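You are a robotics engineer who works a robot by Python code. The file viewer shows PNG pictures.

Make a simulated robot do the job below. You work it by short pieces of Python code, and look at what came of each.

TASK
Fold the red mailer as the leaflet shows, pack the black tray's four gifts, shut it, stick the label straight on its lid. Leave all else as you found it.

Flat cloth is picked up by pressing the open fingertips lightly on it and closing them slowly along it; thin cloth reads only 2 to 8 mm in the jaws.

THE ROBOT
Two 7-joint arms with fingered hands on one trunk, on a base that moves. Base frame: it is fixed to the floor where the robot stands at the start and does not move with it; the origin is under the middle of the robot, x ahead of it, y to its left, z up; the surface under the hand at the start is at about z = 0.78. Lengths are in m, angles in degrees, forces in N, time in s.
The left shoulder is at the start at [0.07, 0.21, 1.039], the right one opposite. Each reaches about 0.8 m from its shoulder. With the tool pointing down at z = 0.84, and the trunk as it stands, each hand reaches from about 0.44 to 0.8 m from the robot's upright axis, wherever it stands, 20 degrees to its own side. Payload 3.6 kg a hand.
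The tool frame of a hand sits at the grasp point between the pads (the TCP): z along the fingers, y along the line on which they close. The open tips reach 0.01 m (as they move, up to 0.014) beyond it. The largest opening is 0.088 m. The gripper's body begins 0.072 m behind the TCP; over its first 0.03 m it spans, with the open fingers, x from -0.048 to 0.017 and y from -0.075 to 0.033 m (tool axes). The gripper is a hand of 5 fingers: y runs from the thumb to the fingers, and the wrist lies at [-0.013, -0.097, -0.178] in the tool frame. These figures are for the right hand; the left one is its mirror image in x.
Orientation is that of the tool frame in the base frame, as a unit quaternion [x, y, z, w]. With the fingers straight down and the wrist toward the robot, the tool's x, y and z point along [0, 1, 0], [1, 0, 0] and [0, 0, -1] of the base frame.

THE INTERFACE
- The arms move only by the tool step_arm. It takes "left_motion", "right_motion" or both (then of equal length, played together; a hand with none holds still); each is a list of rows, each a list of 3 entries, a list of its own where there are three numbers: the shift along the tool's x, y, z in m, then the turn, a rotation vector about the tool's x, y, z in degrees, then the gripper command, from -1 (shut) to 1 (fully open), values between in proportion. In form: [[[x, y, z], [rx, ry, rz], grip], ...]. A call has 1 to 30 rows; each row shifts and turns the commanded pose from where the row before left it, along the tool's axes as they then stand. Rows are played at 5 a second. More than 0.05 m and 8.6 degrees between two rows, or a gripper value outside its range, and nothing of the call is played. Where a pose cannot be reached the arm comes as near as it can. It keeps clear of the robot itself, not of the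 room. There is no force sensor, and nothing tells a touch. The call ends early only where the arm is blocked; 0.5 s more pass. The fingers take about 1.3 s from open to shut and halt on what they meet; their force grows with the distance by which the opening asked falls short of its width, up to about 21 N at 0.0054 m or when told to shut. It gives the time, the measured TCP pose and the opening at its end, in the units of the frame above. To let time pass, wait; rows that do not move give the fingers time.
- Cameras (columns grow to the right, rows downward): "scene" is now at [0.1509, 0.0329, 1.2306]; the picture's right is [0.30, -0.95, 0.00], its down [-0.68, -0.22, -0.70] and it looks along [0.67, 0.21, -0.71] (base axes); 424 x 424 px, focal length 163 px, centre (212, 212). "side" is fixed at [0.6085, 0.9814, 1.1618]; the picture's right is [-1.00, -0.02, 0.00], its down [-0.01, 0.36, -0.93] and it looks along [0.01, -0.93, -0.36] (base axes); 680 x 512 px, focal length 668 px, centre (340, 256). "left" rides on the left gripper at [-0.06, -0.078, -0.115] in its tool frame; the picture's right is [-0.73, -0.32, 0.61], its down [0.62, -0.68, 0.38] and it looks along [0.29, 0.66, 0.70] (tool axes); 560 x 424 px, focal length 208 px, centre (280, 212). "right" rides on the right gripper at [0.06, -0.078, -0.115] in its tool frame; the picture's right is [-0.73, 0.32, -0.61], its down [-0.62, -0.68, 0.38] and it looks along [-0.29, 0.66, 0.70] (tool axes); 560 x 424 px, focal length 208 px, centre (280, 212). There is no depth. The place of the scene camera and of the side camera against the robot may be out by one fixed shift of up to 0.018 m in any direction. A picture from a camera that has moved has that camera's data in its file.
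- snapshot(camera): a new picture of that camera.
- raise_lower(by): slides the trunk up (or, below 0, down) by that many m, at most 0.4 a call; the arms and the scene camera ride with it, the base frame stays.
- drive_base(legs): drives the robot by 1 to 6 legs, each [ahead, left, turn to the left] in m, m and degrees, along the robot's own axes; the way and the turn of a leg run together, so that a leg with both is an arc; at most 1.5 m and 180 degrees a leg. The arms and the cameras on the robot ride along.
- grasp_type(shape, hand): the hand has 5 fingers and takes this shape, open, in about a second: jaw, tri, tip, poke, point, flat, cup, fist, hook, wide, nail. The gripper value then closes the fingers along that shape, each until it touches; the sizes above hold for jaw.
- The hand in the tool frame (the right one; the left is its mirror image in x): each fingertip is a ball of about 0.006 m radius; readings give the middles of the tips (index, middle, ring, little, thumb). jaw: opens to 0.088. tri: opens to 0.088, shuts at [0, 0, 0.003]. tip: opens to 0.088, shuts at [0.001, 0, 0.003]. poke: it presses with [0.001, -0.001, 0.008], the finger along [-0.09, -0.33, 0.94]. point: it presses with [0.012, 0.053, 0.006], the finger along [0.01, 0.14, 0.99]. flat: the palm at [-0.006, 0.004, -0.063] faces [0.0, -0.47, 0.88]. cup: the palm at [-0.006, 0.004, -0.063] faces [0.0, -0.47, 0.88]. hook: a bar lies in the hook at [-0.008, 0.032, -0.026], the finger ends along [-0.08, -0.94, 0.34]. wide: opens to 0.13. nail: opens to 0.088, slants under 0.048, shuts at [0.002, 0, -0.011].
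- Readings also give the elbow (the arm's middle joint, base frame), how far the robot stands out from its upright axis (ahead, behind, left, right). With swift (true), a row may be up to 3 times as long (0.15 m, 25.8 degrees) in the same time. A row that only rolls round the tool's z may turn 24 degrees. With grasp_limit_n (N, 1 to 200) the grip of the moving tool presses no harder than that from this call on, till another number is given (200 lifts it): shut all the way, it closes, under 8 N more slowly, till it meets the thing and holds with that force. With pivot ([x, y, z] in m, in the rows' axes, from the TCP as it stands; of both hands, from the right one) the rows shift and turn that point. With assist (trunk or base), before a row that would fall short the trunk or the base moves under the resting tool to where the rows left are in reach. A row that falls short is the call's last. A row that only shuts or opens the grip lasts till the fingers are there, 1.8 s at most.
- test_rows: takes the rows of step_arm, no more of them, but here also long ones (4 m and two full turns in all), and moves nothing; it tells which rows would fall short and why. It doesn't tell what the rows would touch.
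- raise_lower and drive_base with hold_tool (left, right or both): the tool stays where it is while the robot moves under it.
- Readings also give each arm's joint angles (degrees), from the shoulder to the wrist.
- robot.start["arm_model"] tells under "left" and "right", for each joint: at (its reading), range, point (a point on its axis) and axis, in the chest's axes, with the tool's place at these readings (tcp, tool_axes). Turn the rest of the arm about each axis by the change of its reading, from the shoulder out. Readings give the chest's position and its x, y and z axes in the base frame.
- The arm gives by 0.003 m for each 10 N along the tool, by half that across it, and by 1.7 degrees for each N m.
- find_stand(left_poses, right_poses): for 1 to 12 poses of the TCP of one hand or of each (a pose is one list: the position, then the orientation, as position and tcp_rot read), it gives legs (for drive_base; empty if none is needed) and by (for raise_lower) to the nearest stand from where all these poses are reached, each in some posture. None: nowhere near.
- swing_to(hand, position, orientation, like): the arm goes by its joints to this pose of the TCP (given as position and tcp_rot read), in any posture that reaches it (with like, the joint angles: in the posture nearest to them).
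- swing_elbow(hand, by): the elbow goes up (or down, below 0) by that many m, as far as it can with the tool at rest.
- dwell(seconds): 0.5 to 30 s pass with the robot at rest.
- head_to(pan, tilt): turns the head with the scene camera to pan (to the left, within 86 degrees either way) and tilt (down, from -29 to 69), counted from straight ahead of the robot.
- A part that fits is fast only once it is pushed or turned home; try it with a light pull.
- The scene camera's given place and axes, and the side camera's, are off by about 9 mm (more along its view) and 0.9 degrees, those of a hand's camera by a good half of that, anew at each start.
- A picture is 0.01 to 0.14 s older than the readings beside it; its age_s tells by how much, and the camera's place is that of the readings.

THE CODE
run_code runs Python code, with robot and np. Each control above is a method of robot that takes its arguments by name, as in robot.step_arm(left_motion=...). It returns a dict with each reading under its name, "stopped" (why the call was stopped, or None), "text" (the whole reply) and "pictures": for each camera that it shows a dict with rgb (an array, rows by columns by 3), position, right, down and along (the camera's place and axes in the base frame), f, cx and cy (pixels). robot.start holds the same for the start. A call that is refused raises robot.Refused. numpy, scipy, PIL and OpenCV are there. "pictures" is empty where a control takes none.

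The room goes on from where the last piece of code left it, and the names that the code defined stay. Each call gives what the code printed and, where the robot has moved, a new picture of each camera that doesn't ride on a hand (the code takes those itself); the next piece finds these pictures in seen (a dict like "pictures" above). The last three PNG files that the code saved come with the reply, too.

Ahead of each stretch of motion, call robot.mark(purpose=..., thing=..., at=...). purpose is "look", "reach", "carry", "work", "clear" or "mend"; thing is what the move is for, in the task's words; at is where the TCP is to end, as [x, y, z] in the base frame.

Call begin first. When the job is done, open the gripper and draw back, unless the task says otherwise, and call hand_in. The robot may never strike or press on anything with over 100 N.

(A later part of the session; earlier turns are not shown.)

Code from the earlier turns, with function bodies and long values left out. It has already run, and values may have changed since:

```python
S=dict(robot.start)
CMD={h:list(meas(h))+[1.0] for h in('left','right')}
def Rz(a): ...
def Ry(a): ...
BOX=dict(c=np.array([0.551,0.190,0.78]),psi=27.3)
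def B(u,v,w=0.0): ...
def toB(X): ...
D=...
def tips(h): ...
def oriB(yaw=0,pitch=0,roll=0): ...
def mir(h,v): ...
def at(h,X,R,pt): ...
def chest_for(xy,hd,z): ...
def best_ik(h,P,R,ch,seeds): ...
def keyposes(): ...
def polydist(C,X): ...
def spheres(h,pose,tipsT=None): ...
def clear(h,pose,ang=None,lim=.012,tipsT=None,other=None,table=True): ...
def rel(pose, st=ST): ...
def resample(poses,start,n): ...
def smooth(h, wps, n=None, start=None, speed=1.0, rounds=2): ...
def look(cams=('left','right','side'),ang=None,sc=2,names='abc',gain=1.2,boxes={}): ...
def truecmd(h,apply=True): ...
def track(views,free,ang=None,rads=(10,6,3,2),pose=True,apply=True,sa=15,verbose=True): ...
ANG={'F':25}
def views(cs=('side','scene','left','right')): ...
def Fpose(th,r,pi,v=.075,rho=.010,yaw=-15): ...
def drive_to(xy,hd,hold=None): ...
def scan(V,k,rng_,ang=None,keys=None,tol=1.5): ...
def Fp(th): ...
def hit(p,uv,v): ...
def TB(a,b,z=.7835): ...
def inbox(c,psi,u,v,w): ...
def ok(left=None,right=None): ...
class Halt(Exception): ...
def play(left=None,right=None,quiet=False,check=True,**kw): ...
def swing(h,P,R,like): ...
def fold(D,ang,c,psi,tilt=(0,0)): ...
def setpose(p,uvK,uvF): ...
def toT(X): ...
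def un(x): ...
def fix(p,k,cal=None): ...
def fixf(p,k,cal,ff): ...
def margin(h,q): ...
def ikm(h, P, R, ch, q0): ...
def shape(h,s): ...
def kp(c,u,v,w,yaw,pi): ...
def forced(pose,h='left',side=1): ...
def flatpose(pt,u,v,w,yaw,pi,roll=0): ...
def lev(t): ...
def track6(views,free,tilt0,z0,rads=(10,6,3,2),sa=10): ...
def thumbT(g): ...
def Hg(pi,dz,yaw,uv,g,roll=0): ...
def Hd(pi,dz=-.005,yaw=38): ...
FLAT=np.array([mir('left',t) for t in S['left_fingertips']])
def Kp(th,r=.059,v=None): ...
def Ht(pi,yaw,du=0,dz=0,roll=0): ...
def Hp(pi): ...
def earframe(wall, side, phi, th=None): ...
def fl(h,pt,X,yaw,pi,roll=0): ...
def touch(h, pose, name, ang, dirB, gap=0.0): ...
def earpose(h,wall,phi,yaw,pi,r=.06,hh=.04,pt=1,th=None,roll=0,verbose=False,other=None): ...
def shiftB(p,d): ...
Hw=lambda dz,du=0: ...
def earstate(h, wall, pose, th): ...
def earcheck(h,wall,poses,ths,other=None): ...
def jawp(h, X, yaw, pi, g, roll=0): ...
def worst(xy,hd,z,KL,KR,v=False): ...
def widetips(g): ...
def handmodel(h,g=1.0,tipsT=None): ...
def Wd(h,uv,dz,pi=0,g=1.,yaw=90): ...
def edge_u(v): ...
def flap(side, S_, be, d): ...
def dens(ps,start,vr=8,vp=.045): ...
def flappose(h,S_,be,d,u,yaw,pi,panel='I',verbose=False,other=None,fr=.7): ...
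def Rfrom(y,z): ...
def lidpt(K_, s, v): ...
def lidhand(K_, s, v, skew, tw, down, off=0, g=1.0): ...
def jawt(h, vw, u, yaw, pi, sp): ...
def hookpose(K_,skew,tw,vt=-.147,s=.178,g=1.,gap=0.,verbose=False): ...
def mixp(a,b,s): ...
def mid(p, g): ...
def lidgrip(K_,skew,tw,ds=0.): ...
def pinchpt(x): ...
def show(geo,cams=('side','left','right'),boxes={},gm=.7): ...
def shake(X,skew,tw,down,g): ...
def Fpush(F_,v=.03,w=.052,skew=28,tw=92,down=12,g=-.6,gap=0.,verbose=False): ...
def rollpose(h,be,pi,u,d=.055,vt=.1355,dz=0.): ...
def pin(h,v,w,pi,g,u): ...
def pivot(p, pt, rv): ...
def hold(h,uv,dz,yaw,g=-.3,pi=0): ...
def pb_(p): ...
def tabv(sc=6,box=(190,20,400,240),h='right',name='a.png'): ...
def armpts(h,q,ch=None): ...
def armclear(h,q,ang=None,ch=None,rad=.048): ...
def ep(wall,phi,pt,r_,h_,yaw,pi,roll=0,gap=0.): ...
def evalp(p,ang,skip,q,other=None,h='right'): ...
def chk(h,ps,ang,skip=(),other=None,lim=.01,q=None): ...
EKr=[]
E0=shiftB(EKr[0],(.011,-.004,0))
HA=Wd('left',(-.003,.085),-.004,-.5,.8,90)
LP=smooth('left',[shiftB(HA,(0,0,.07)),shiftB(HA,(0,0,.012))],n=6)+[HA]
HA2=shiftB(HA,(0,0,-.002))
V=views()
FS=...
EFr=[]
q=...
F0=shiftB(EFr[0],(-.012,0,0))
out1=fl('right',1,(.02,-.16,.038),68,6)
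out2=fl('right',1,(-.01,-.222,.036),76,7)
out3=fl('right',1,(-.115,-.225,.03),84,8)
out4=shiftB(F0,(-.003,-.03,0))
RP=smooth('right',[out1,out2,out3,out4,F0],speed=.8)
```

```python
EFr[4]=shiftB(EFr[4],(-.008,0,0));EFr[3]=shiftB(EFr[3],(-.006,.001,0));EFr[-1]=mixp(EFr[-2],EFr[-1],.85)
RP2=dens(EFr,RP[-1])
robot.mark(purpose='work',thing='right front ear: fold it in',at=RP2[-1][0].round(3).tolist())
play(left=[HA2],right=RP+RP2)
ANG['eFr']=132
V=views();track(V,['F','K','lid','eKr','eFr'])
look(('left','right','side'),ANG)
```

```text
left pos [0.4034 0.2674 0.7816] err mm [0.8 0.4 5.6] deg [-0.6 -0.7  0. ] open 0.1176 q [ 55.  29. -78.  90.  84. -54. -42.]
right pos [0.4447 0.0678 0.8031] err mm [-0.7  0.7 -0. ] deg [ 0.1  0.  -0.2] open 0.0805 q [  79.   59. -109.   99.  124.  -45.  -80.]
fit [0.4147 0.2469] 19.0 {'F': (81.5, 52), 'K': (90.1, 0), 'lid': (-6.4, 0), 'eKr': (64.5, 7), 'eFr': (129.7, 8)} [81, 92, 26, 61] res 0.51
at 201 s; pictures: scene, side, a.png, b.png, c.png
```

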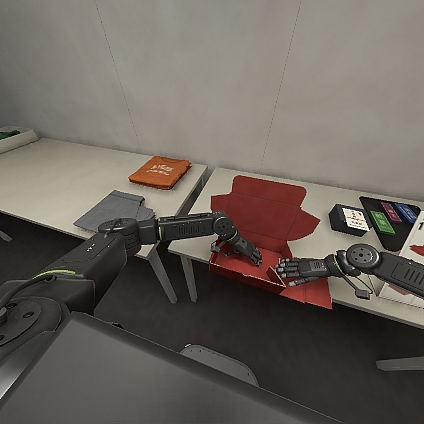

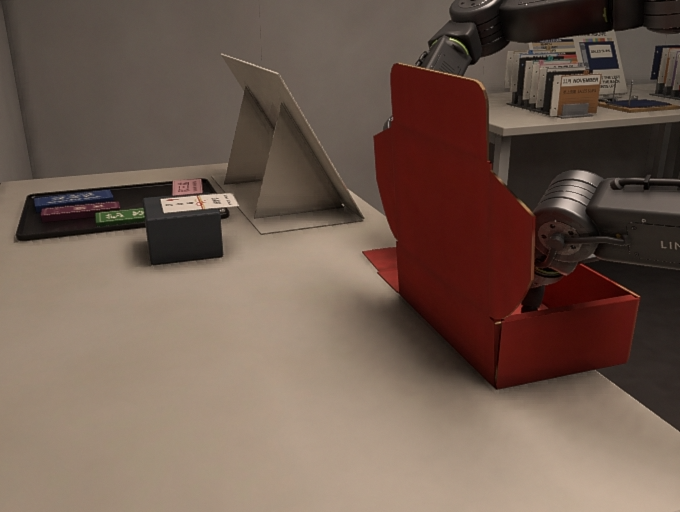

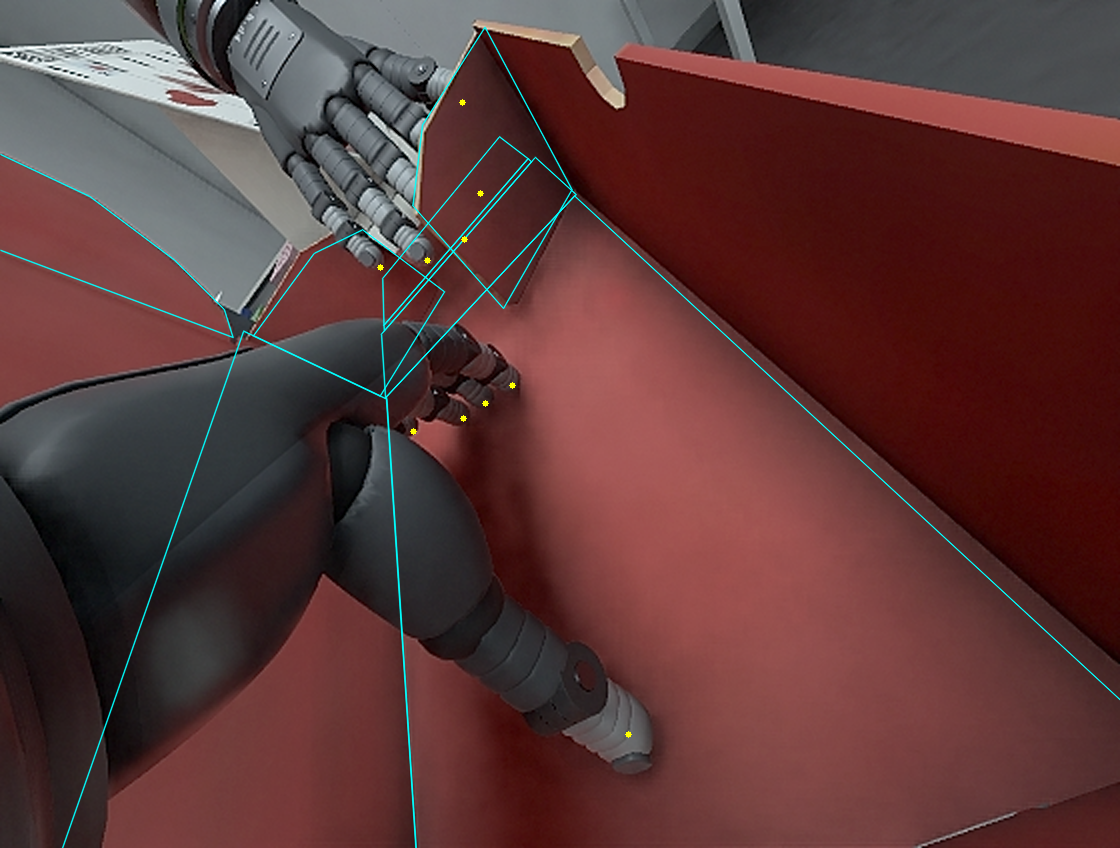

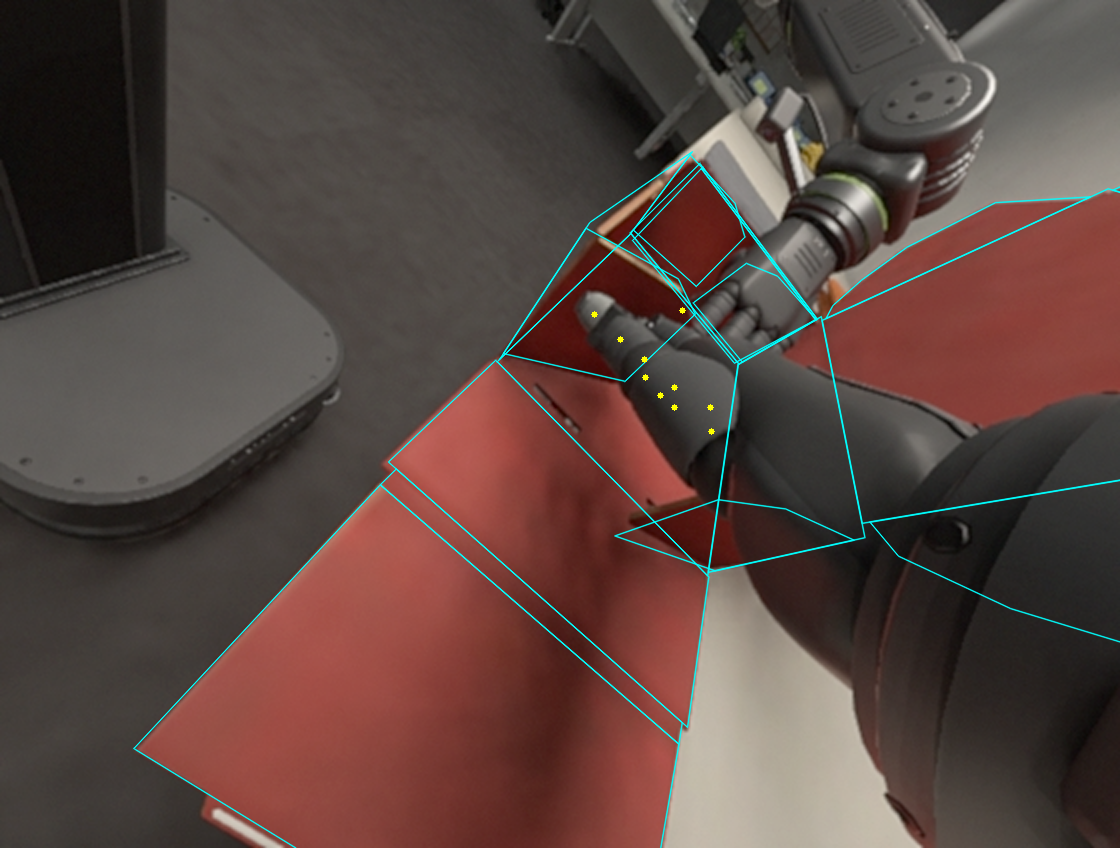

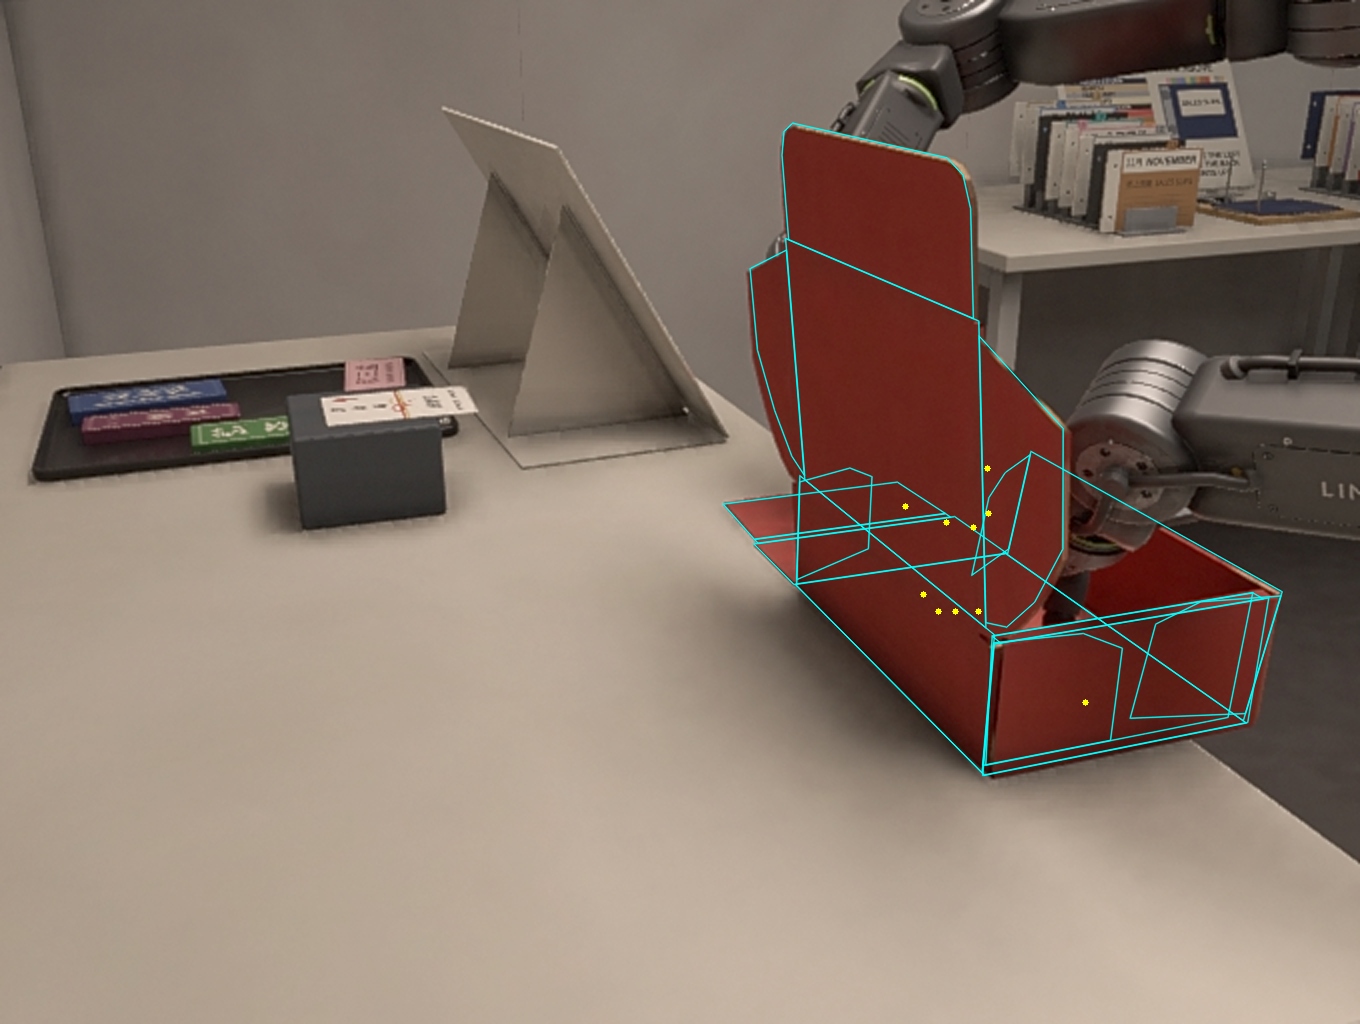

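```python
BOX['c'][:2]=(.4132,.2465);BOX['psi']=19.2;ANG.update(F=84,K=88.5,lid=-4.8,eKr=68,eFr=66)
def earblock(h,pose,wall,side='r',top=122):
    nm='e'+wall+side;C,r,n=spheres(h,pose);sd=-1 if side=='r' else 1
    for phi in np.arange(top,30,-1.5):
        g=fold(D,dict(ANG,**{nm:phi}),BOX['c'],BOX['psi'])[0][nm];e=polydist(C,g[0]-g[2]*.00125)-r-.00125
        if e.min()<0:
            o,a,d,m=earframe(wall,sd,phi);k=e.argmin();cb=toB(C[k])-o
            return '%s %.0f:%s r%.0f h%.0f'%(wall,phi,n[k],cb@d*1000,cb@a*1000)
    return wall+' none'
q=np.array(S['left_joint angles'],float)
for g,pi in [(.55,14),(.4,14),(.2,14),(0,14),(-.2,15),(-.4,16),(-.55,17),(-.65,18)]:
    p=Wd('left',(-.014,-.066),0,pi,g,90);q,e=ikm('left',p[0],p[1],None,q);T_=np.array([toB(p[0]+p[1]@mir('left',t)) for t in widetips(g)])
    print(g,pi,T_[1].round(3),earblock('left',p,'F'),earblock('left',p,'K'),[x for x in clear('left',p,dict(ANG,Sr=88 if g<-.3 else 0),lim=.015) if x[0]!='e' or x[2]=='l'],armclear('left',q,ANG),q.round())
C,r,n=handmodel('left',.4)
for c_,r_,n_ in zip(C,r,n):
    if n_ in('m','mt','cam','palm'): print(n_,c_.round(3),round(r_,4))
print(set(n))
```

```text
0.55 14 [-0.005 -0.175  0.032] F 122:th r86 h57 K 84:l r62 h73 ['base~tht -1', 'table~tht 4'] [] [ 52.  13. -76.  81.  84. -45. -41.]
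0.4 14 [-0.005 -0.165  0.03 ] F 122:th r88 h57 K 90:l r60 h72 ['base~tht -1', 'table~tht 4'] [] [ 52.  14. -75.  82.  84. -45. -41.]
0.2 14 [-0.005 -0.153  0.027] F 84:i r70 h73 K 96:l r60 h72 ['base~tht -1', 'table~tht 4'] [] [ 52.  15. -75.  83.  85. -45. -42.]
0 14 [-0.005 -0.14   0.023] F 94:i r69 h71 K 104:l r61 h77 ['base~tht -1', 'table~tht 4'] [] [ 52.  16. -75.  83.  85. -45. -43.]
-0.2 15 [-0.005 -0.128  0.021] F 101:i r68 h69 K 112:l r63 h76 ['base~tht -1', 'Sr~mt 15', 'table~tht 4'] [] [ 51.  17. -74.  84.  86. -45. -44.]
-0.4 16 [-0.005 -0.115  0.019] F 108:i r69 h68 K 118:l r66 h74 ['base~tht -1', 'Sr~m -6', 'Rr~m 4', 'Ir~m 9', 'table~tht 4'] [] [ 50.  18. -74.  84.  88. -45. -46.]
-0.55 17 [-0.005 -0.105  0.017] F 114:i r71 h66 K 122:l r65 h67 ['base~tht -1', 'F~cam 14', 'Sr~m 2', 'Rr~m 12', 'table~tht 4'] [] [ 49.  19. -73.  85.  89. -45. -48.]
-0.65 18 [-0.005 -0.099  0.016] F 119:i r73 h65 K 122:l r68 h66 ['base~tht -1', 'F~cam 12', 'Sr~m 8', 'table~tht 4'] [] [ 48.  20. -72.  85.  90. -44. -50.]
m [ 0.009  0.031 -0.071] 0.009
m [ 0.009  0.038 -0.063] 0.0087
m [ 0.009  0.045 -0.054] 0.0085
m [ 0.009  0.051 -0.046] 0.0082
m [ 0.009  0.058 -0.038] 0.008
m [ 0.009  0.058 -0.038] 0.008
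m [ 0.009  0.058 -0.03 ] 0.0077
m [ 0.009  0.058 -0.023] 0.0073
m [ 0.009  0.058 -0.015] 0.007
mt [ 0.009  0.058 -0.015] 0.007
mt [ 0.009  0.056 -0.009] 0.0068
mt [ 0.009  0.054 -0.004] 0.0067
mt [0.009 0.051 0.002] 0.0065
palm [-0.004  0.022 -0.075] 0.012
palm [-0.002  0.008 -0.082] 0.0145
palm [-0.001 -0.007 -0.089] 0.017
palm [ 0.001 -0.021 -0.096] 0.0195
palm [ 0.003 -0.035 -0.103] 0.022
palm [ 0.015  0.022 -0.075] 0.012
palm [ 0.015  0.008 -0.082] 0.0145
palm [ 0.014 -0.007 -0.089] 0.017
palm [ 0.014 -0.021 -0.096] 0.0195
palm [ 0.014 -0.035 -0.103] 0.022
palm [ 0.034  0.022 -0.075] 0.012
palm [ 0.032  0.008 -0.082] 0.0145
palm [ 0.03  -0.007 -0.089] 0.017
palm [ 0.028 -0.021 -0.096] 0.0195
palm [ 0.025 -0.035 -0.103] 0.022
cam [-0.02 -0.06 -0.13] 0.01
cam [-0.034 -0.068 -0.128] 0.013
cam [-0.048 -0.076 -0.126] 0.016
cam [-0.062 -0.084 -0.124] 0.019
{'ring', 'palm', 'mt', 'lt', 'tht', 'rt', 'i', 'wrist', 'r', 'th', 'l', 'cam', 'it', 'm'}
at 201 s; pictures: none, as the robot has not moved
```

```python
def hookp(u,v,w,pi,g,yaw=90,roll=0):
    R=oriB(-yaw,pi);R=Rz(BOX['psi'])@Ry(roll)@Rz(-BOX['psi'])@R
    return (at('left',B(u,v,w),R,widetips(g)[1]),R,g)
def earblock2(h,pose,wall,top=125,th=None):
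    nm='e'+wall+'r';C,r,n=spheres(h,pose);k_=[i for i,x in enumerate(n) if x not in('th','tht')];kt=[i for i,x in enumerate(n) if x in('th','tht')]
    a0=dict(ANG);
    if th: a0[wall]=th
    for phi in np.arange(top,30,-1.5):
        g=fold(D,dict(a0,**{nm:phi}),BOX['c'],BOX['psi'])[0][nm];e=polydist(C,g[0]-g[2]*.00125)-r-.00125
        if e[k_].min()<0:
            o,a,d,m=earframe(wall,-1,phi,th);k=k_[e[k_].argmin()];cb=toB(C[k])-o
            hi=[i for i in k_ if (toB(C[i])-o)@a>.058]
            return '%s %.0f:%s r%.0f h%.0f top%.0f th%.0f'%(wall,phi,n[k],cb@d*1000,cb@a*1000,e[hi].min()*1000,e[kt].min()*1000)
    return wall+' none'
def smax(h,pose):
    for s_ in np.arange(50,92,2):
        if any(x[:2] in('Sr','Rr','Ir') for x in clear(h,pose,dict(ANG,Sr=s_),lim=0,table=False)): return s_
    return 90
q=np.array(S['left_joint angles'],float)
for pi in (0,-8,-16,-24):
  for g in (-.2,.3):
    p=hookp(-.004,-.105,.0065,pi,g);q,e=ikm('left',p[0],p[1],None,q)
    print(pi,g,earblock2('left',p,'F'),'|',earblock2('left',p,'K'),'S',smax('left',p),q.round(),round(e,1))
```

```text
0 -0.2 F 113:i r70 h64 top-0 th30 | K 124:l r66 h72 top-1 th34 S 82 [ 58.  16. -81.  85.  78. -54. -31.] 0.0
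0 0.3 F 122:i r76 h65 top-1 th37 | K 125:l r71 h57 top-7 th47 S 90 [ 58.  18. -81.  86.  79. -54. -32.] 0.0
-8 -0.2 F 112:it r66 h0 top5 th24 | K 118:l r62 h73 top-0 th31 S 76 [ 66.  12. -89.  83.  79. -56. -24.] 0.0
-8 0.3 F 116:i r72 h66 top-1 th37 | K 125:l r68 h67 top-4 th43 S 90 [ 66.  15. -89.  85.  79. -56. -25.] 0.0
-16 -0.2 F 112:it r66 h0 top10 th18 | K 113:lt r60 h21 top3 th29 S 68 [  75.    7. -100.   80.   84.  -56.  -19.] 0.0
-16 0.3 F 112:it r66 h0 top1 th35 | K 122:l r64 h68 top-1 th40 S 82 [  76.   10. -100.   83.   85.  -56.  -19.] 0.0
-24 -0.2 F 112:it r66 h0 top15 th11 | K 112:lt r59 h20 top9 th25 S 58 [  83.   -0. -110.   75.   92.  -57.  -17.] 0.0
-24 0.3 F 112:it r66 h0 top9 th30 | K 114:l r61 h69 top-1 th40 S 74 [  85.    3. -111.   79.   93.  -56.  -16.] 0.0
at 201 s; pictures: none, as the robot has not moved
```

```python
ANG.update(eKr=68,eFr=66)
RPR=fl('right',1,(.015,-.245,.0062-.004),75,-4)
RP=smooth('right',[fl('right',1,(-.034,-.125,.041),88,4),fl('right',1,(-.03,-.175,.036),82,2),shiftB(RPR,(-.008,.01,.024)),shiftB(RPR,(0,0,.01))],speed=.8)+[RPR]
chk('right',RP,ANG,skip=('eFr',),other=HA2);print(len(RP),ok(None,RP))
HK=hookp(-.004,-.103,.0062-.005,-16,-.2)
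k0=shiftB(HA2,(0,0,.02));k1=hookp(-.004,-.07,.095,-4,.2);k2=hookp(-.004,-.166,.098,-8,-.2);k3=hookp(-.004,-.170,.042,-10,-.2)
k4=hookp(-.004,-.150,.036,-12,-.2);k5=hookp(-.004,-.125,.028,-14,-.2);k6=hookp(-.004,-.104,.018,-16,-.2)
LP=smooth('left',[k0,k1,k2,shiftB(k3,(0,0,.03)),k3],speed=.8)
q=chk('left',LP,ANG,other=RPR);print(len(LP))
LP2=[mixp(k3,k4,.6),k4,k5,k6,shiftB(HK,(0,0,.007)),HK]
for p in [k3]+LP2: print(earblock2('left',p,'F'),'|',earblock2('left',p,'K'),'S',smax('left',p))
chk('left',LP2,ANG,skip=('eFr','eKr'),q=q);print(ok(LP+LP2))
```

```text
r 0 [-0.039 -0.2    0.019] [  79.   64. -110.  102.  124.  -41.  -77.] 0.0 ['eKr~l 3']
  r 1 [-0.047 -0.226  0.018] [  79.   69. -111.  104.  123.  -39.  -76.] 0.0 ['eKr~lt 9']
  r 5 [-0.017 -0.33   0.002] [  79.   72. -112.   92.  123.  -43.  -76.] 0.0 ['Ir~mt 6']
  r 6 [-0.017 -0.33  -0.008] [  78.   71. -112.   91.  124.  -42.  -77.] 0.0 ['Ir~mt -4', 'table~mt 0']
7 OK
  l 7 [-0.013 -0.139  0.081] [ 79.   1. -95.  77.  89. -56. -17.] 0.0 ['eFr~it 8']
  l 8 [-0.013 -0.139  0.05 ] [ 74.   0. -94.  75.  85. -56. -19.] 0.0 ['eFr~it 7', 'eKr~rt 9']
9
F 59:it r82 h36 top15 th36 | K 58:lt r75 h56 top1 th52 S 50
F 70:it r75 h32 top16 th33 | K 70:rt r80 h39 top8 th45 S 50
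F 74:it r72 h30 top17 th34 | K 76:rt r77 h37 top9 th44 S 50
F 95:it r66 h22 top17 th30 | K 95:rt r72 h29 top7 th38 S 60
F 113:it r68 h12 top16 th23 | K 114:lt r60 h32 top7 th33 S 74
F 114:it r67 h2 top13 th17 | K 114:lt r60 h22 top3 th30 S 72
F 110:it r65 h-1 top5 th18 | K 114:lt r60 h15 top2 th27 S 66
  l 4 [-0.013 -0.073  0.02 ] [  76.    7. -101.   80.   85.  -55.  -19.] 0.0 ['base~mt 2', 'table~mt 6']
  l 5 [-0.013 -0.073  0.013] [  76.    7. -101.   80.   85.  -55.  -19.] 0.0 ['base~mt -5', 'Sr~m 6', 'table~mt -1']
OK
at 201 s; pictures: scene, side
```

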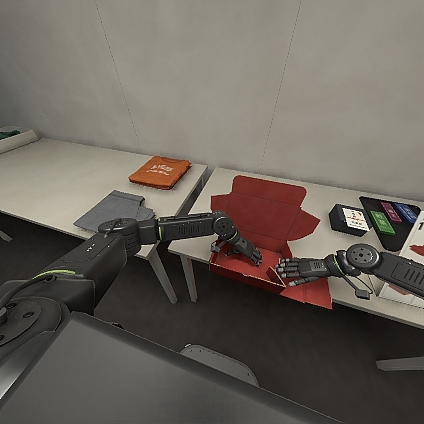

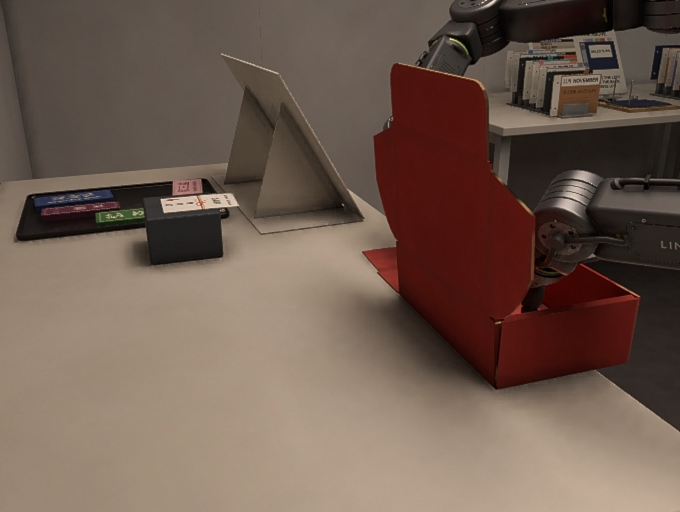

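```python
LPa=[HA2]*3+LP
chk('left',LPa,None,other=RP)
robot.mark(purpose='reach',thing='both right ears (hold them in)',at=LPa[-1][0].round(3).tolist())
play(left=LPa,right=RP)
V=views();track(V,['F','eKr','eFr'],pose=False)
print([toB(t).round(4) for t in tips('left')])
look(('left','right','side'),ANG)
```

```text
l 0 [-0.003  0.023 -0.007] [ 55.  29. -78.  89.  84. -54. -43.] 0.0 ['table~mt -4']
  l 1 [-0.003  0.023 -0.007] [ 55.  29. -78.  89.  84. -54. -43.] 0.0 ['table~mt -4']
  l 2 [-0.003  0.023 -0.007] [ 55.  29. -78.  89.  84. -54. -43.] 0.0 ['table~mt -4']
left pos [0.4454 0.1109 0.8324] err mm [-1.3  0.  -1.5] deg [ 0.4 -0.1 -0. ] open 0.0522 q [ 66.   0. -84.  75.  74. -64. -20.]
right pos [ 0.5048 -0.068   0.7768] err mm [-1.   2.2  1.5] deg [ 0.4 -0.1 -0.1] open 0.0 q [  78.   72. -113.   91.  125.  -41.  -78.]
fit [0.4132 0.2465] 19.2 {'F': (84.3, 27), 'eKr': (62.8, 5), 'eFr': (63.6, 4)} [87, 87, 26, 17] res 0.34
[array([-0.0198, -0.169 ,  0.0401]), array([-0.0057, -0.1696,  0.0407]), array([ 0.01  , -0.17  ,  0.0433]), array([ 0.021 , -0.1735,  0.0524]), array([-0.0145, -0.1059,  0.0516])]
at 204 s; pictures: scene, side, a.png, b.png, c.png
```

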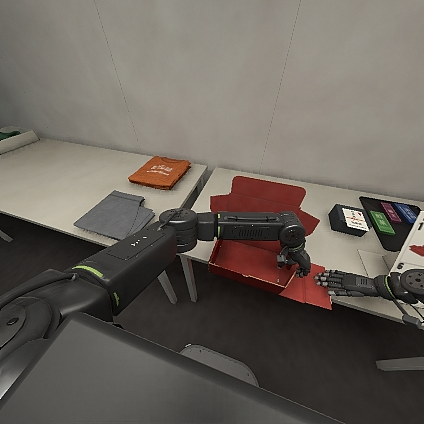

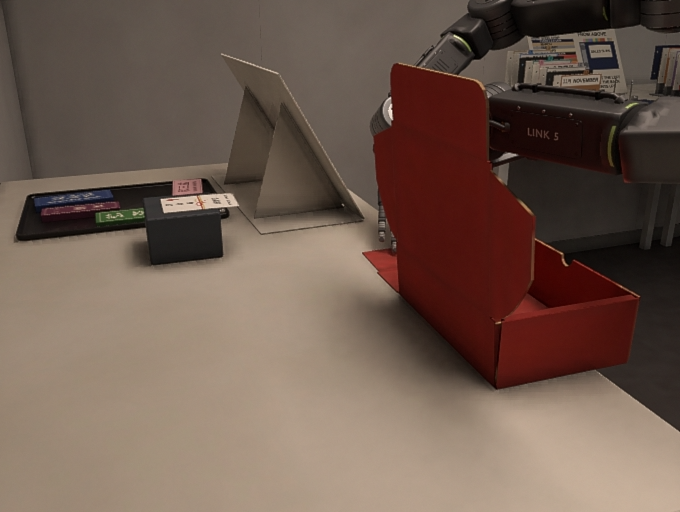

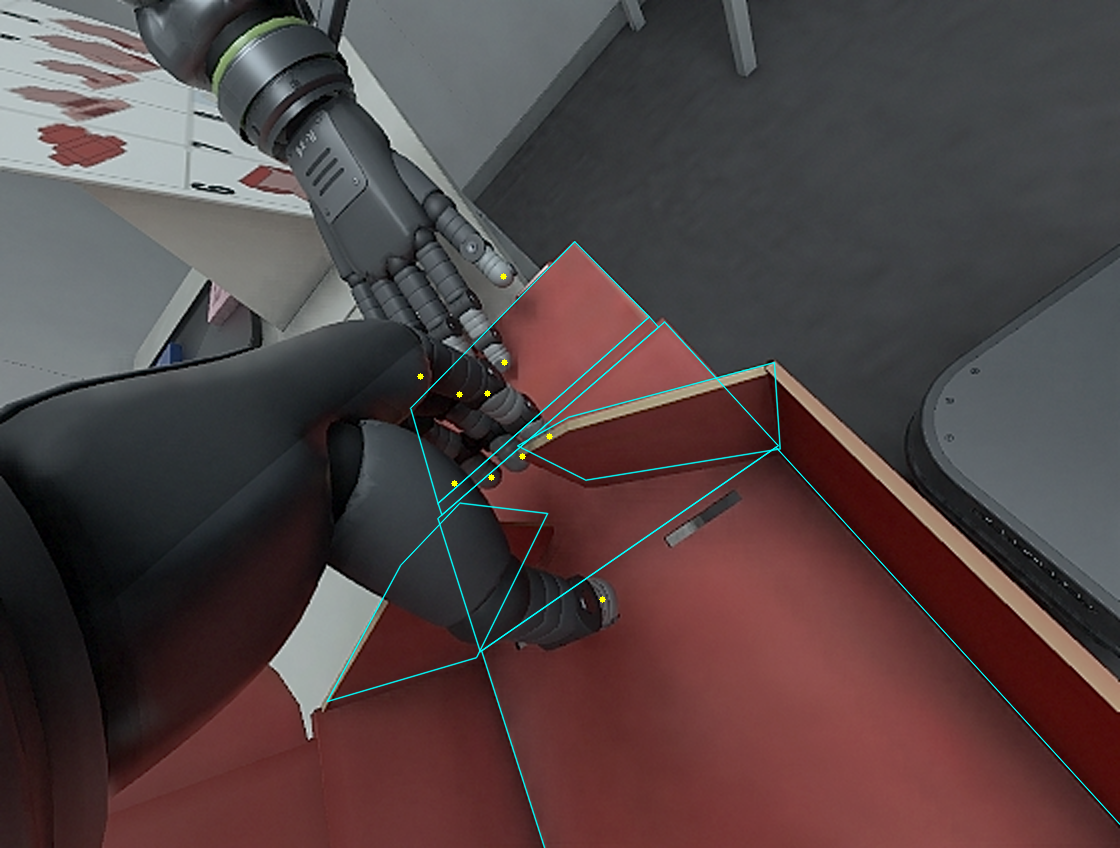

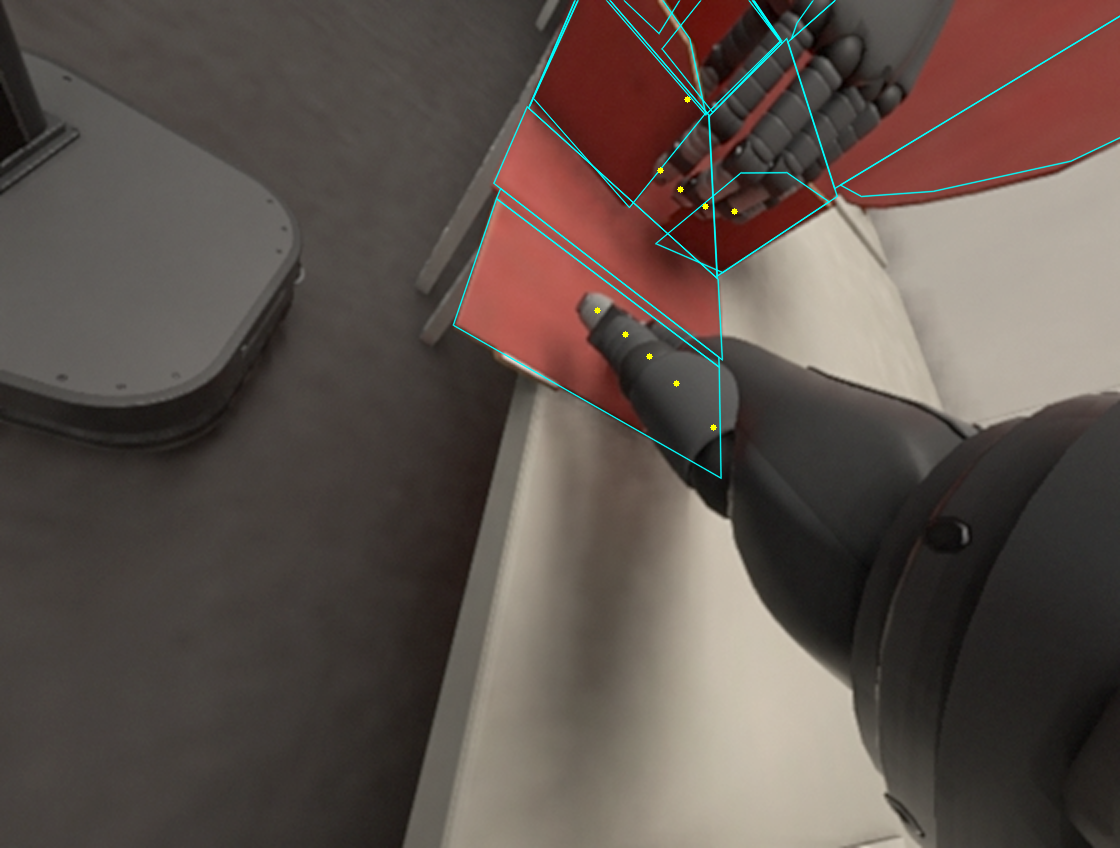

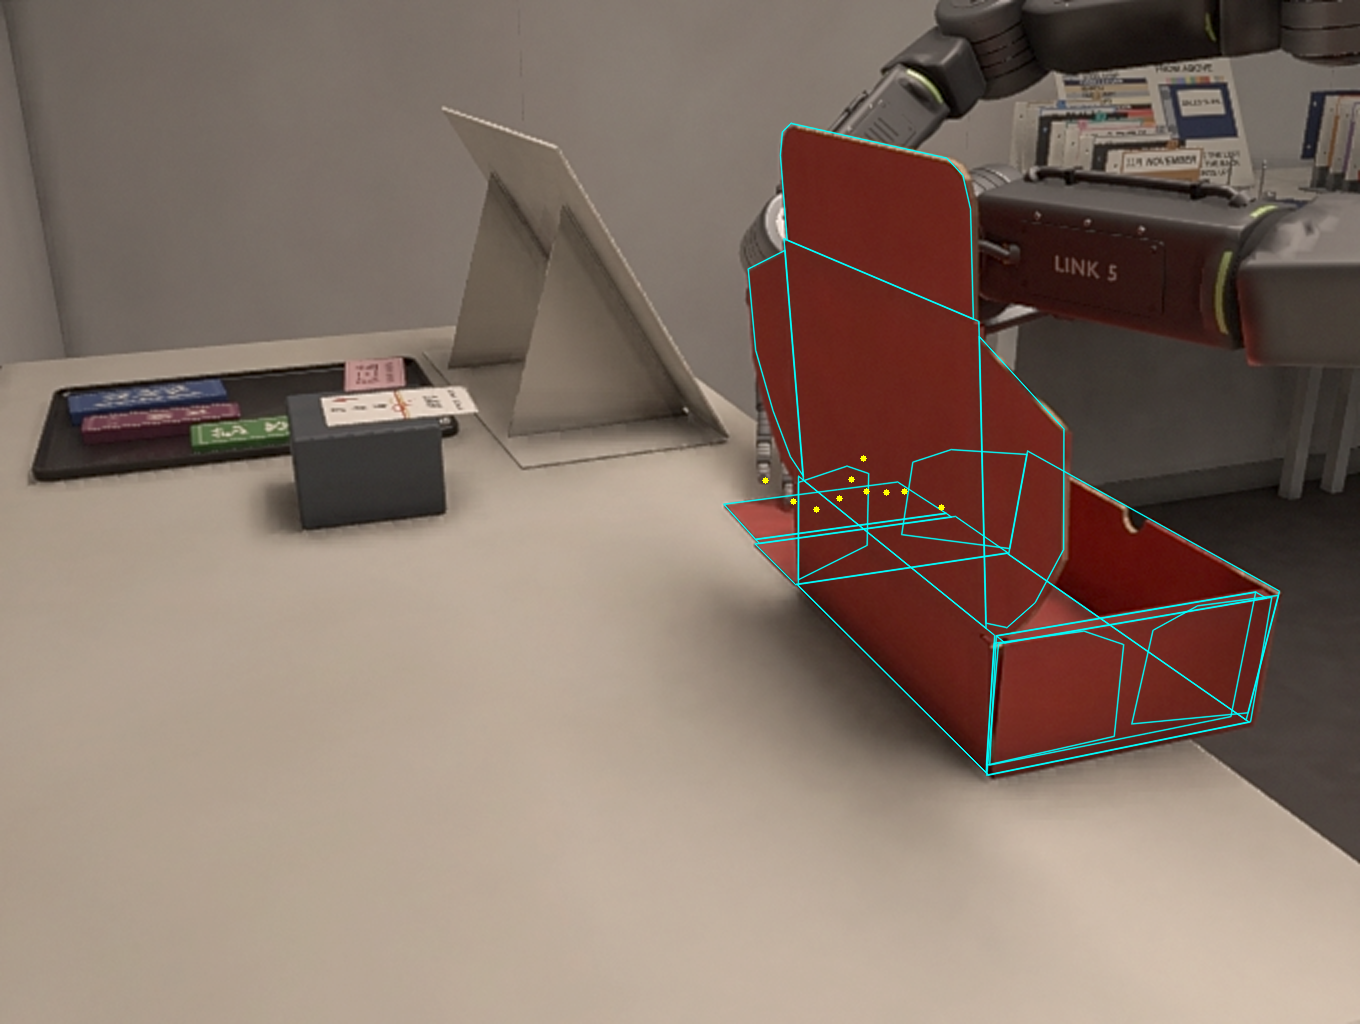

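```python
ANG.update(eKr=66,eFr=63)
LP2=[hookp(-.009,-.170,.038,-10,-.2),hookp(-.0085,-.158,.034,-11,-.2),hookp(-.007,-.143,.031,-12.5,-.2),hookp(-.0055,-.125,.027,-14,-.2),hookp(-.005,-.105,.019,-16,-.2),hookp(-.005,-.103,.009,-16,-.2),hookp(-.005,-.103,.0012,-16,-.2)]
for p in LP2: print(earblock2('left',p,'F'),'|',earblock2('left',p,'K'))
robot.mark(purpose='work',thing='both right ears: draw them in and hold the base',at=LP2[-1][0].round(3).tolist())
play(left=LP2,right=[shiftB(RPR,(0,0,-.0025))])
ANG.update(eKr=113,eFr=112)
V=views();track(V,['F','eKr','eFr'],pose=False)
print([toB(t).round(4) for t in tips('left')])
look(('left','right','side'),ANG)
```

```text
F 59:it r77 h33 top14 th31 | K 59:lt r79 h52 top3 th52
F 68:mt r84 h27 top17 th31 | K 68:rt r84 h34 top6 th48
F 82:mt r79 h23 top18 th30 | K 82:rt r78 h31 top10 th41
F 95:it r64 h21 top16 th30 | K 95:rt r73 h28 top8 th38
F 113:it r66 h13 top17 th23 | K 113:lt r61 h33 top7 th34
F 114:it r66 h3 top12 th18 | K 114:lt r61 h23 top4 th31
F 110:it r64 h-1 top4 th18 | K 114:lt r61 h15 top2 th28
left pos [0.4263 0.1722 0.7991] err mm [ 2.3 -0.6  2.8] deg [-0.5 -0.6 -0.1] open 0.0511 q [ 65.   8. -87.  80.  73. -65. -21.]
right pos [ 0.5059 -0.0694  0.7741] err mm [0.1 0.8 1.3] deg [ 0.3 -0.2 -0.1] open 0.0 q [  78.   71. -112.   91.  125.  -41.  -79.]
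fit [0.4132 0.2465] 19.2 {'F': (92.7, 24), 'eKr': (113.0, 0), 'eFr': (112.8, 4)} [47, 92, 14, 9] res 0.92
[array([-0.0176, -0.1039,  0.0042]), array([-0.0034, -0.1034,  0.0048]), array([ 0.0121, -0.1053,  0.0073]), array([ 0.0231, -0.1095,  0.0161]), array([-0.0124, -0.0421,  0.0212])]
at 206 s; pictures: scene, side, a.png, b.png, c.png
```

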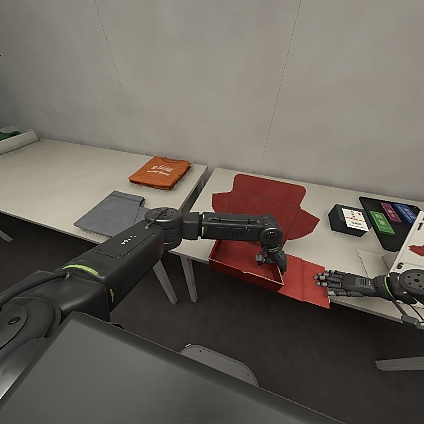

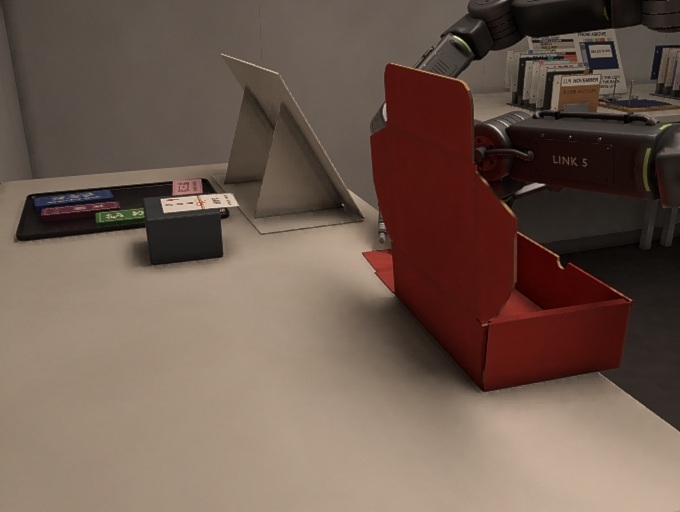

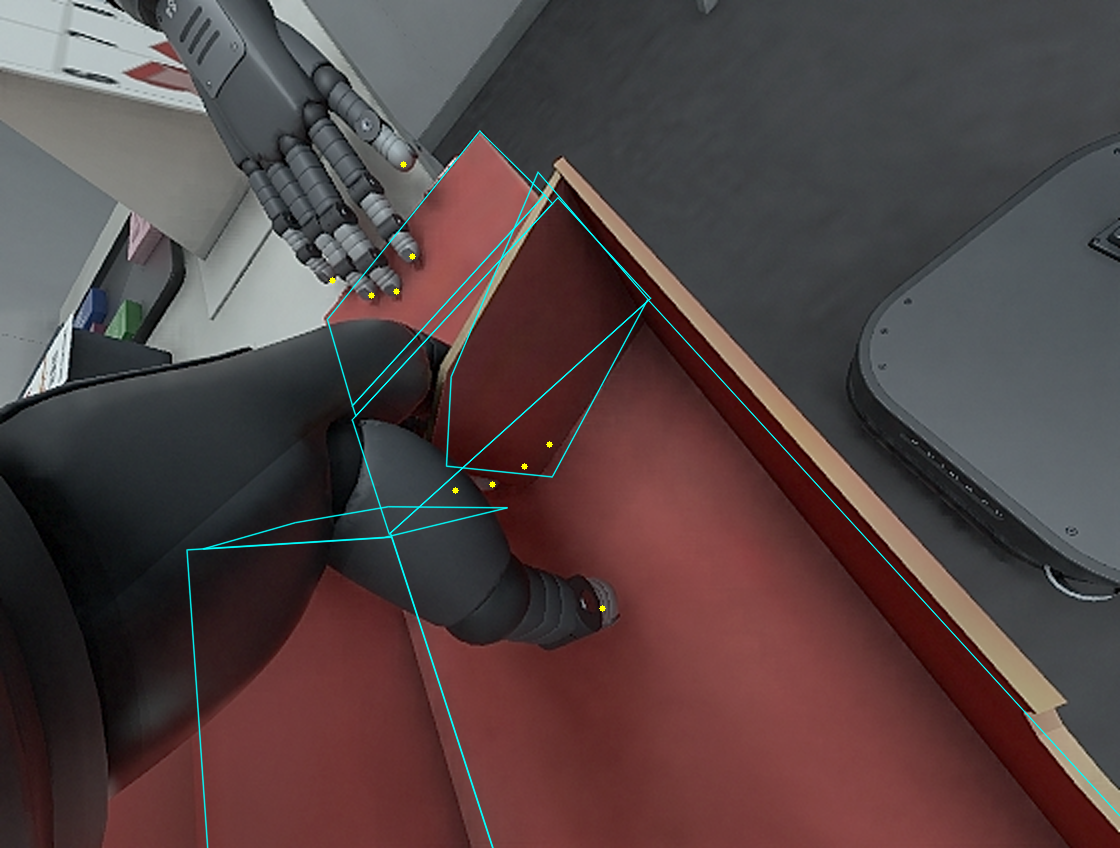

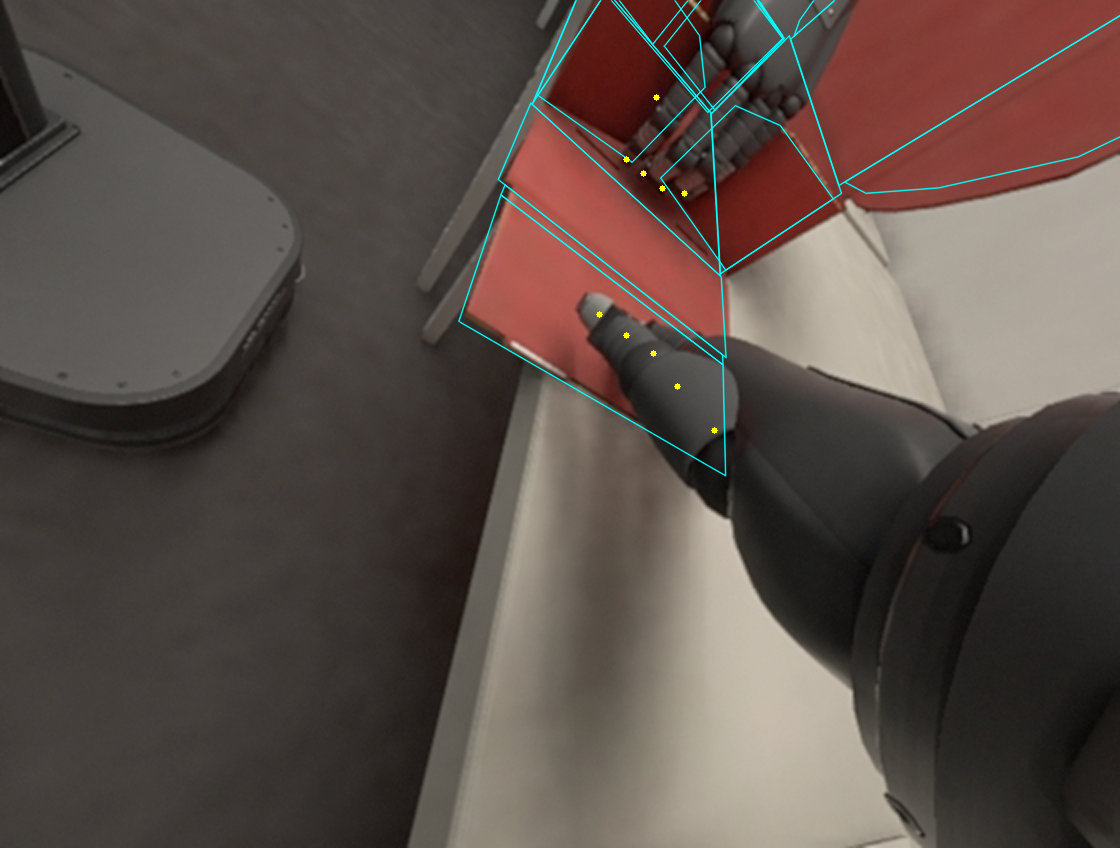

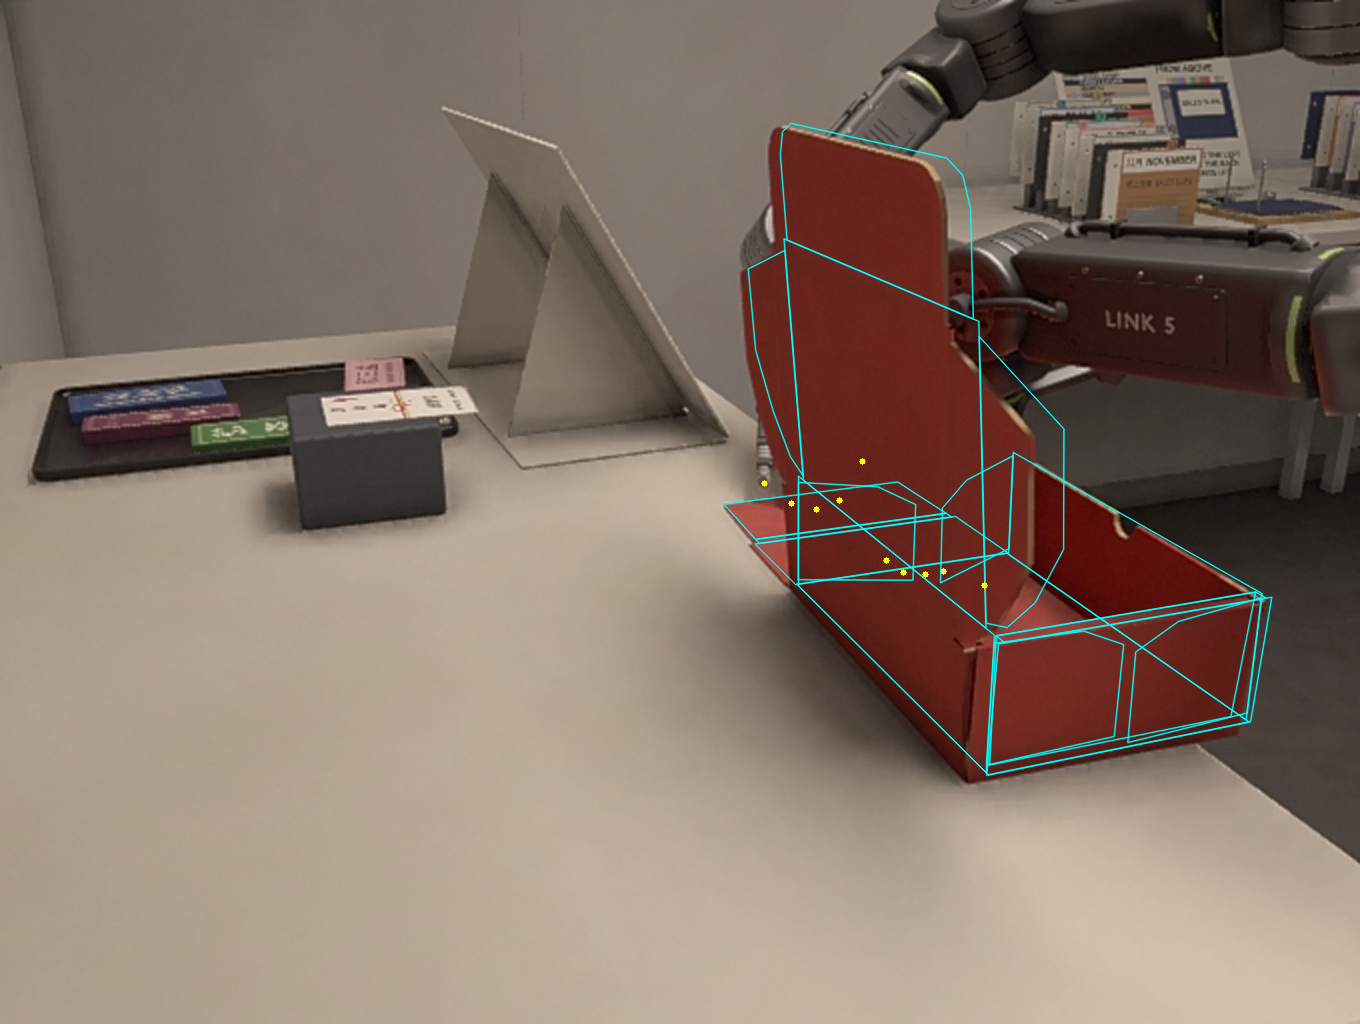

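```python
ANG.update(F=85,eKr=108,eFr=110)
V=views();track(V,['F','K','lid','eKr','eFr','Sr'],rads=(16,10,6,3,2));track(V,['F','K','lid','eKr','eFr','Sr'])
print([toB(t).round(4) for t in tips('left')],edge_u(-.2),edge_u(-.28))
look(('left','right','side'),ANG,boxes={'right':(200,0,450,240)})
```

```text
fit [0.4214 0.2514] 17.4 {'F': (84.2, 38), 'K': (86.6, 0), 'lid': (-2.4, 0), 'eKr': (108.0, 0), 'eFr': (112.6, 4), 'Sr': (0.5, 0)} [90, 91, 26, 13] res 0.29
fit [0.4214 0.2514] 17.4 {'F': (84.2, 38), 'K': (86.5, 0), 'lid': (-2.4, 0), 'eKr': (108.0, 0), 'eFr': (112.7, 4), 'Sr': (0.5, 0)} [90, 91, 26, 13] res 0.29
[array([-0.0237, -0.1066,  0.0042]), array([-0.0096, -0.1056,  0.0048]), array([ 0.0061, -0.1071,  0.0073]), array([ 0.0171, -0.111 ,  0.0161]), array([-0.0204, -0.0447,  0.0212])] -0.045090180360721446 -0.04004004004004005
at 206 s; pictures: a.png, b.png, c.png
```

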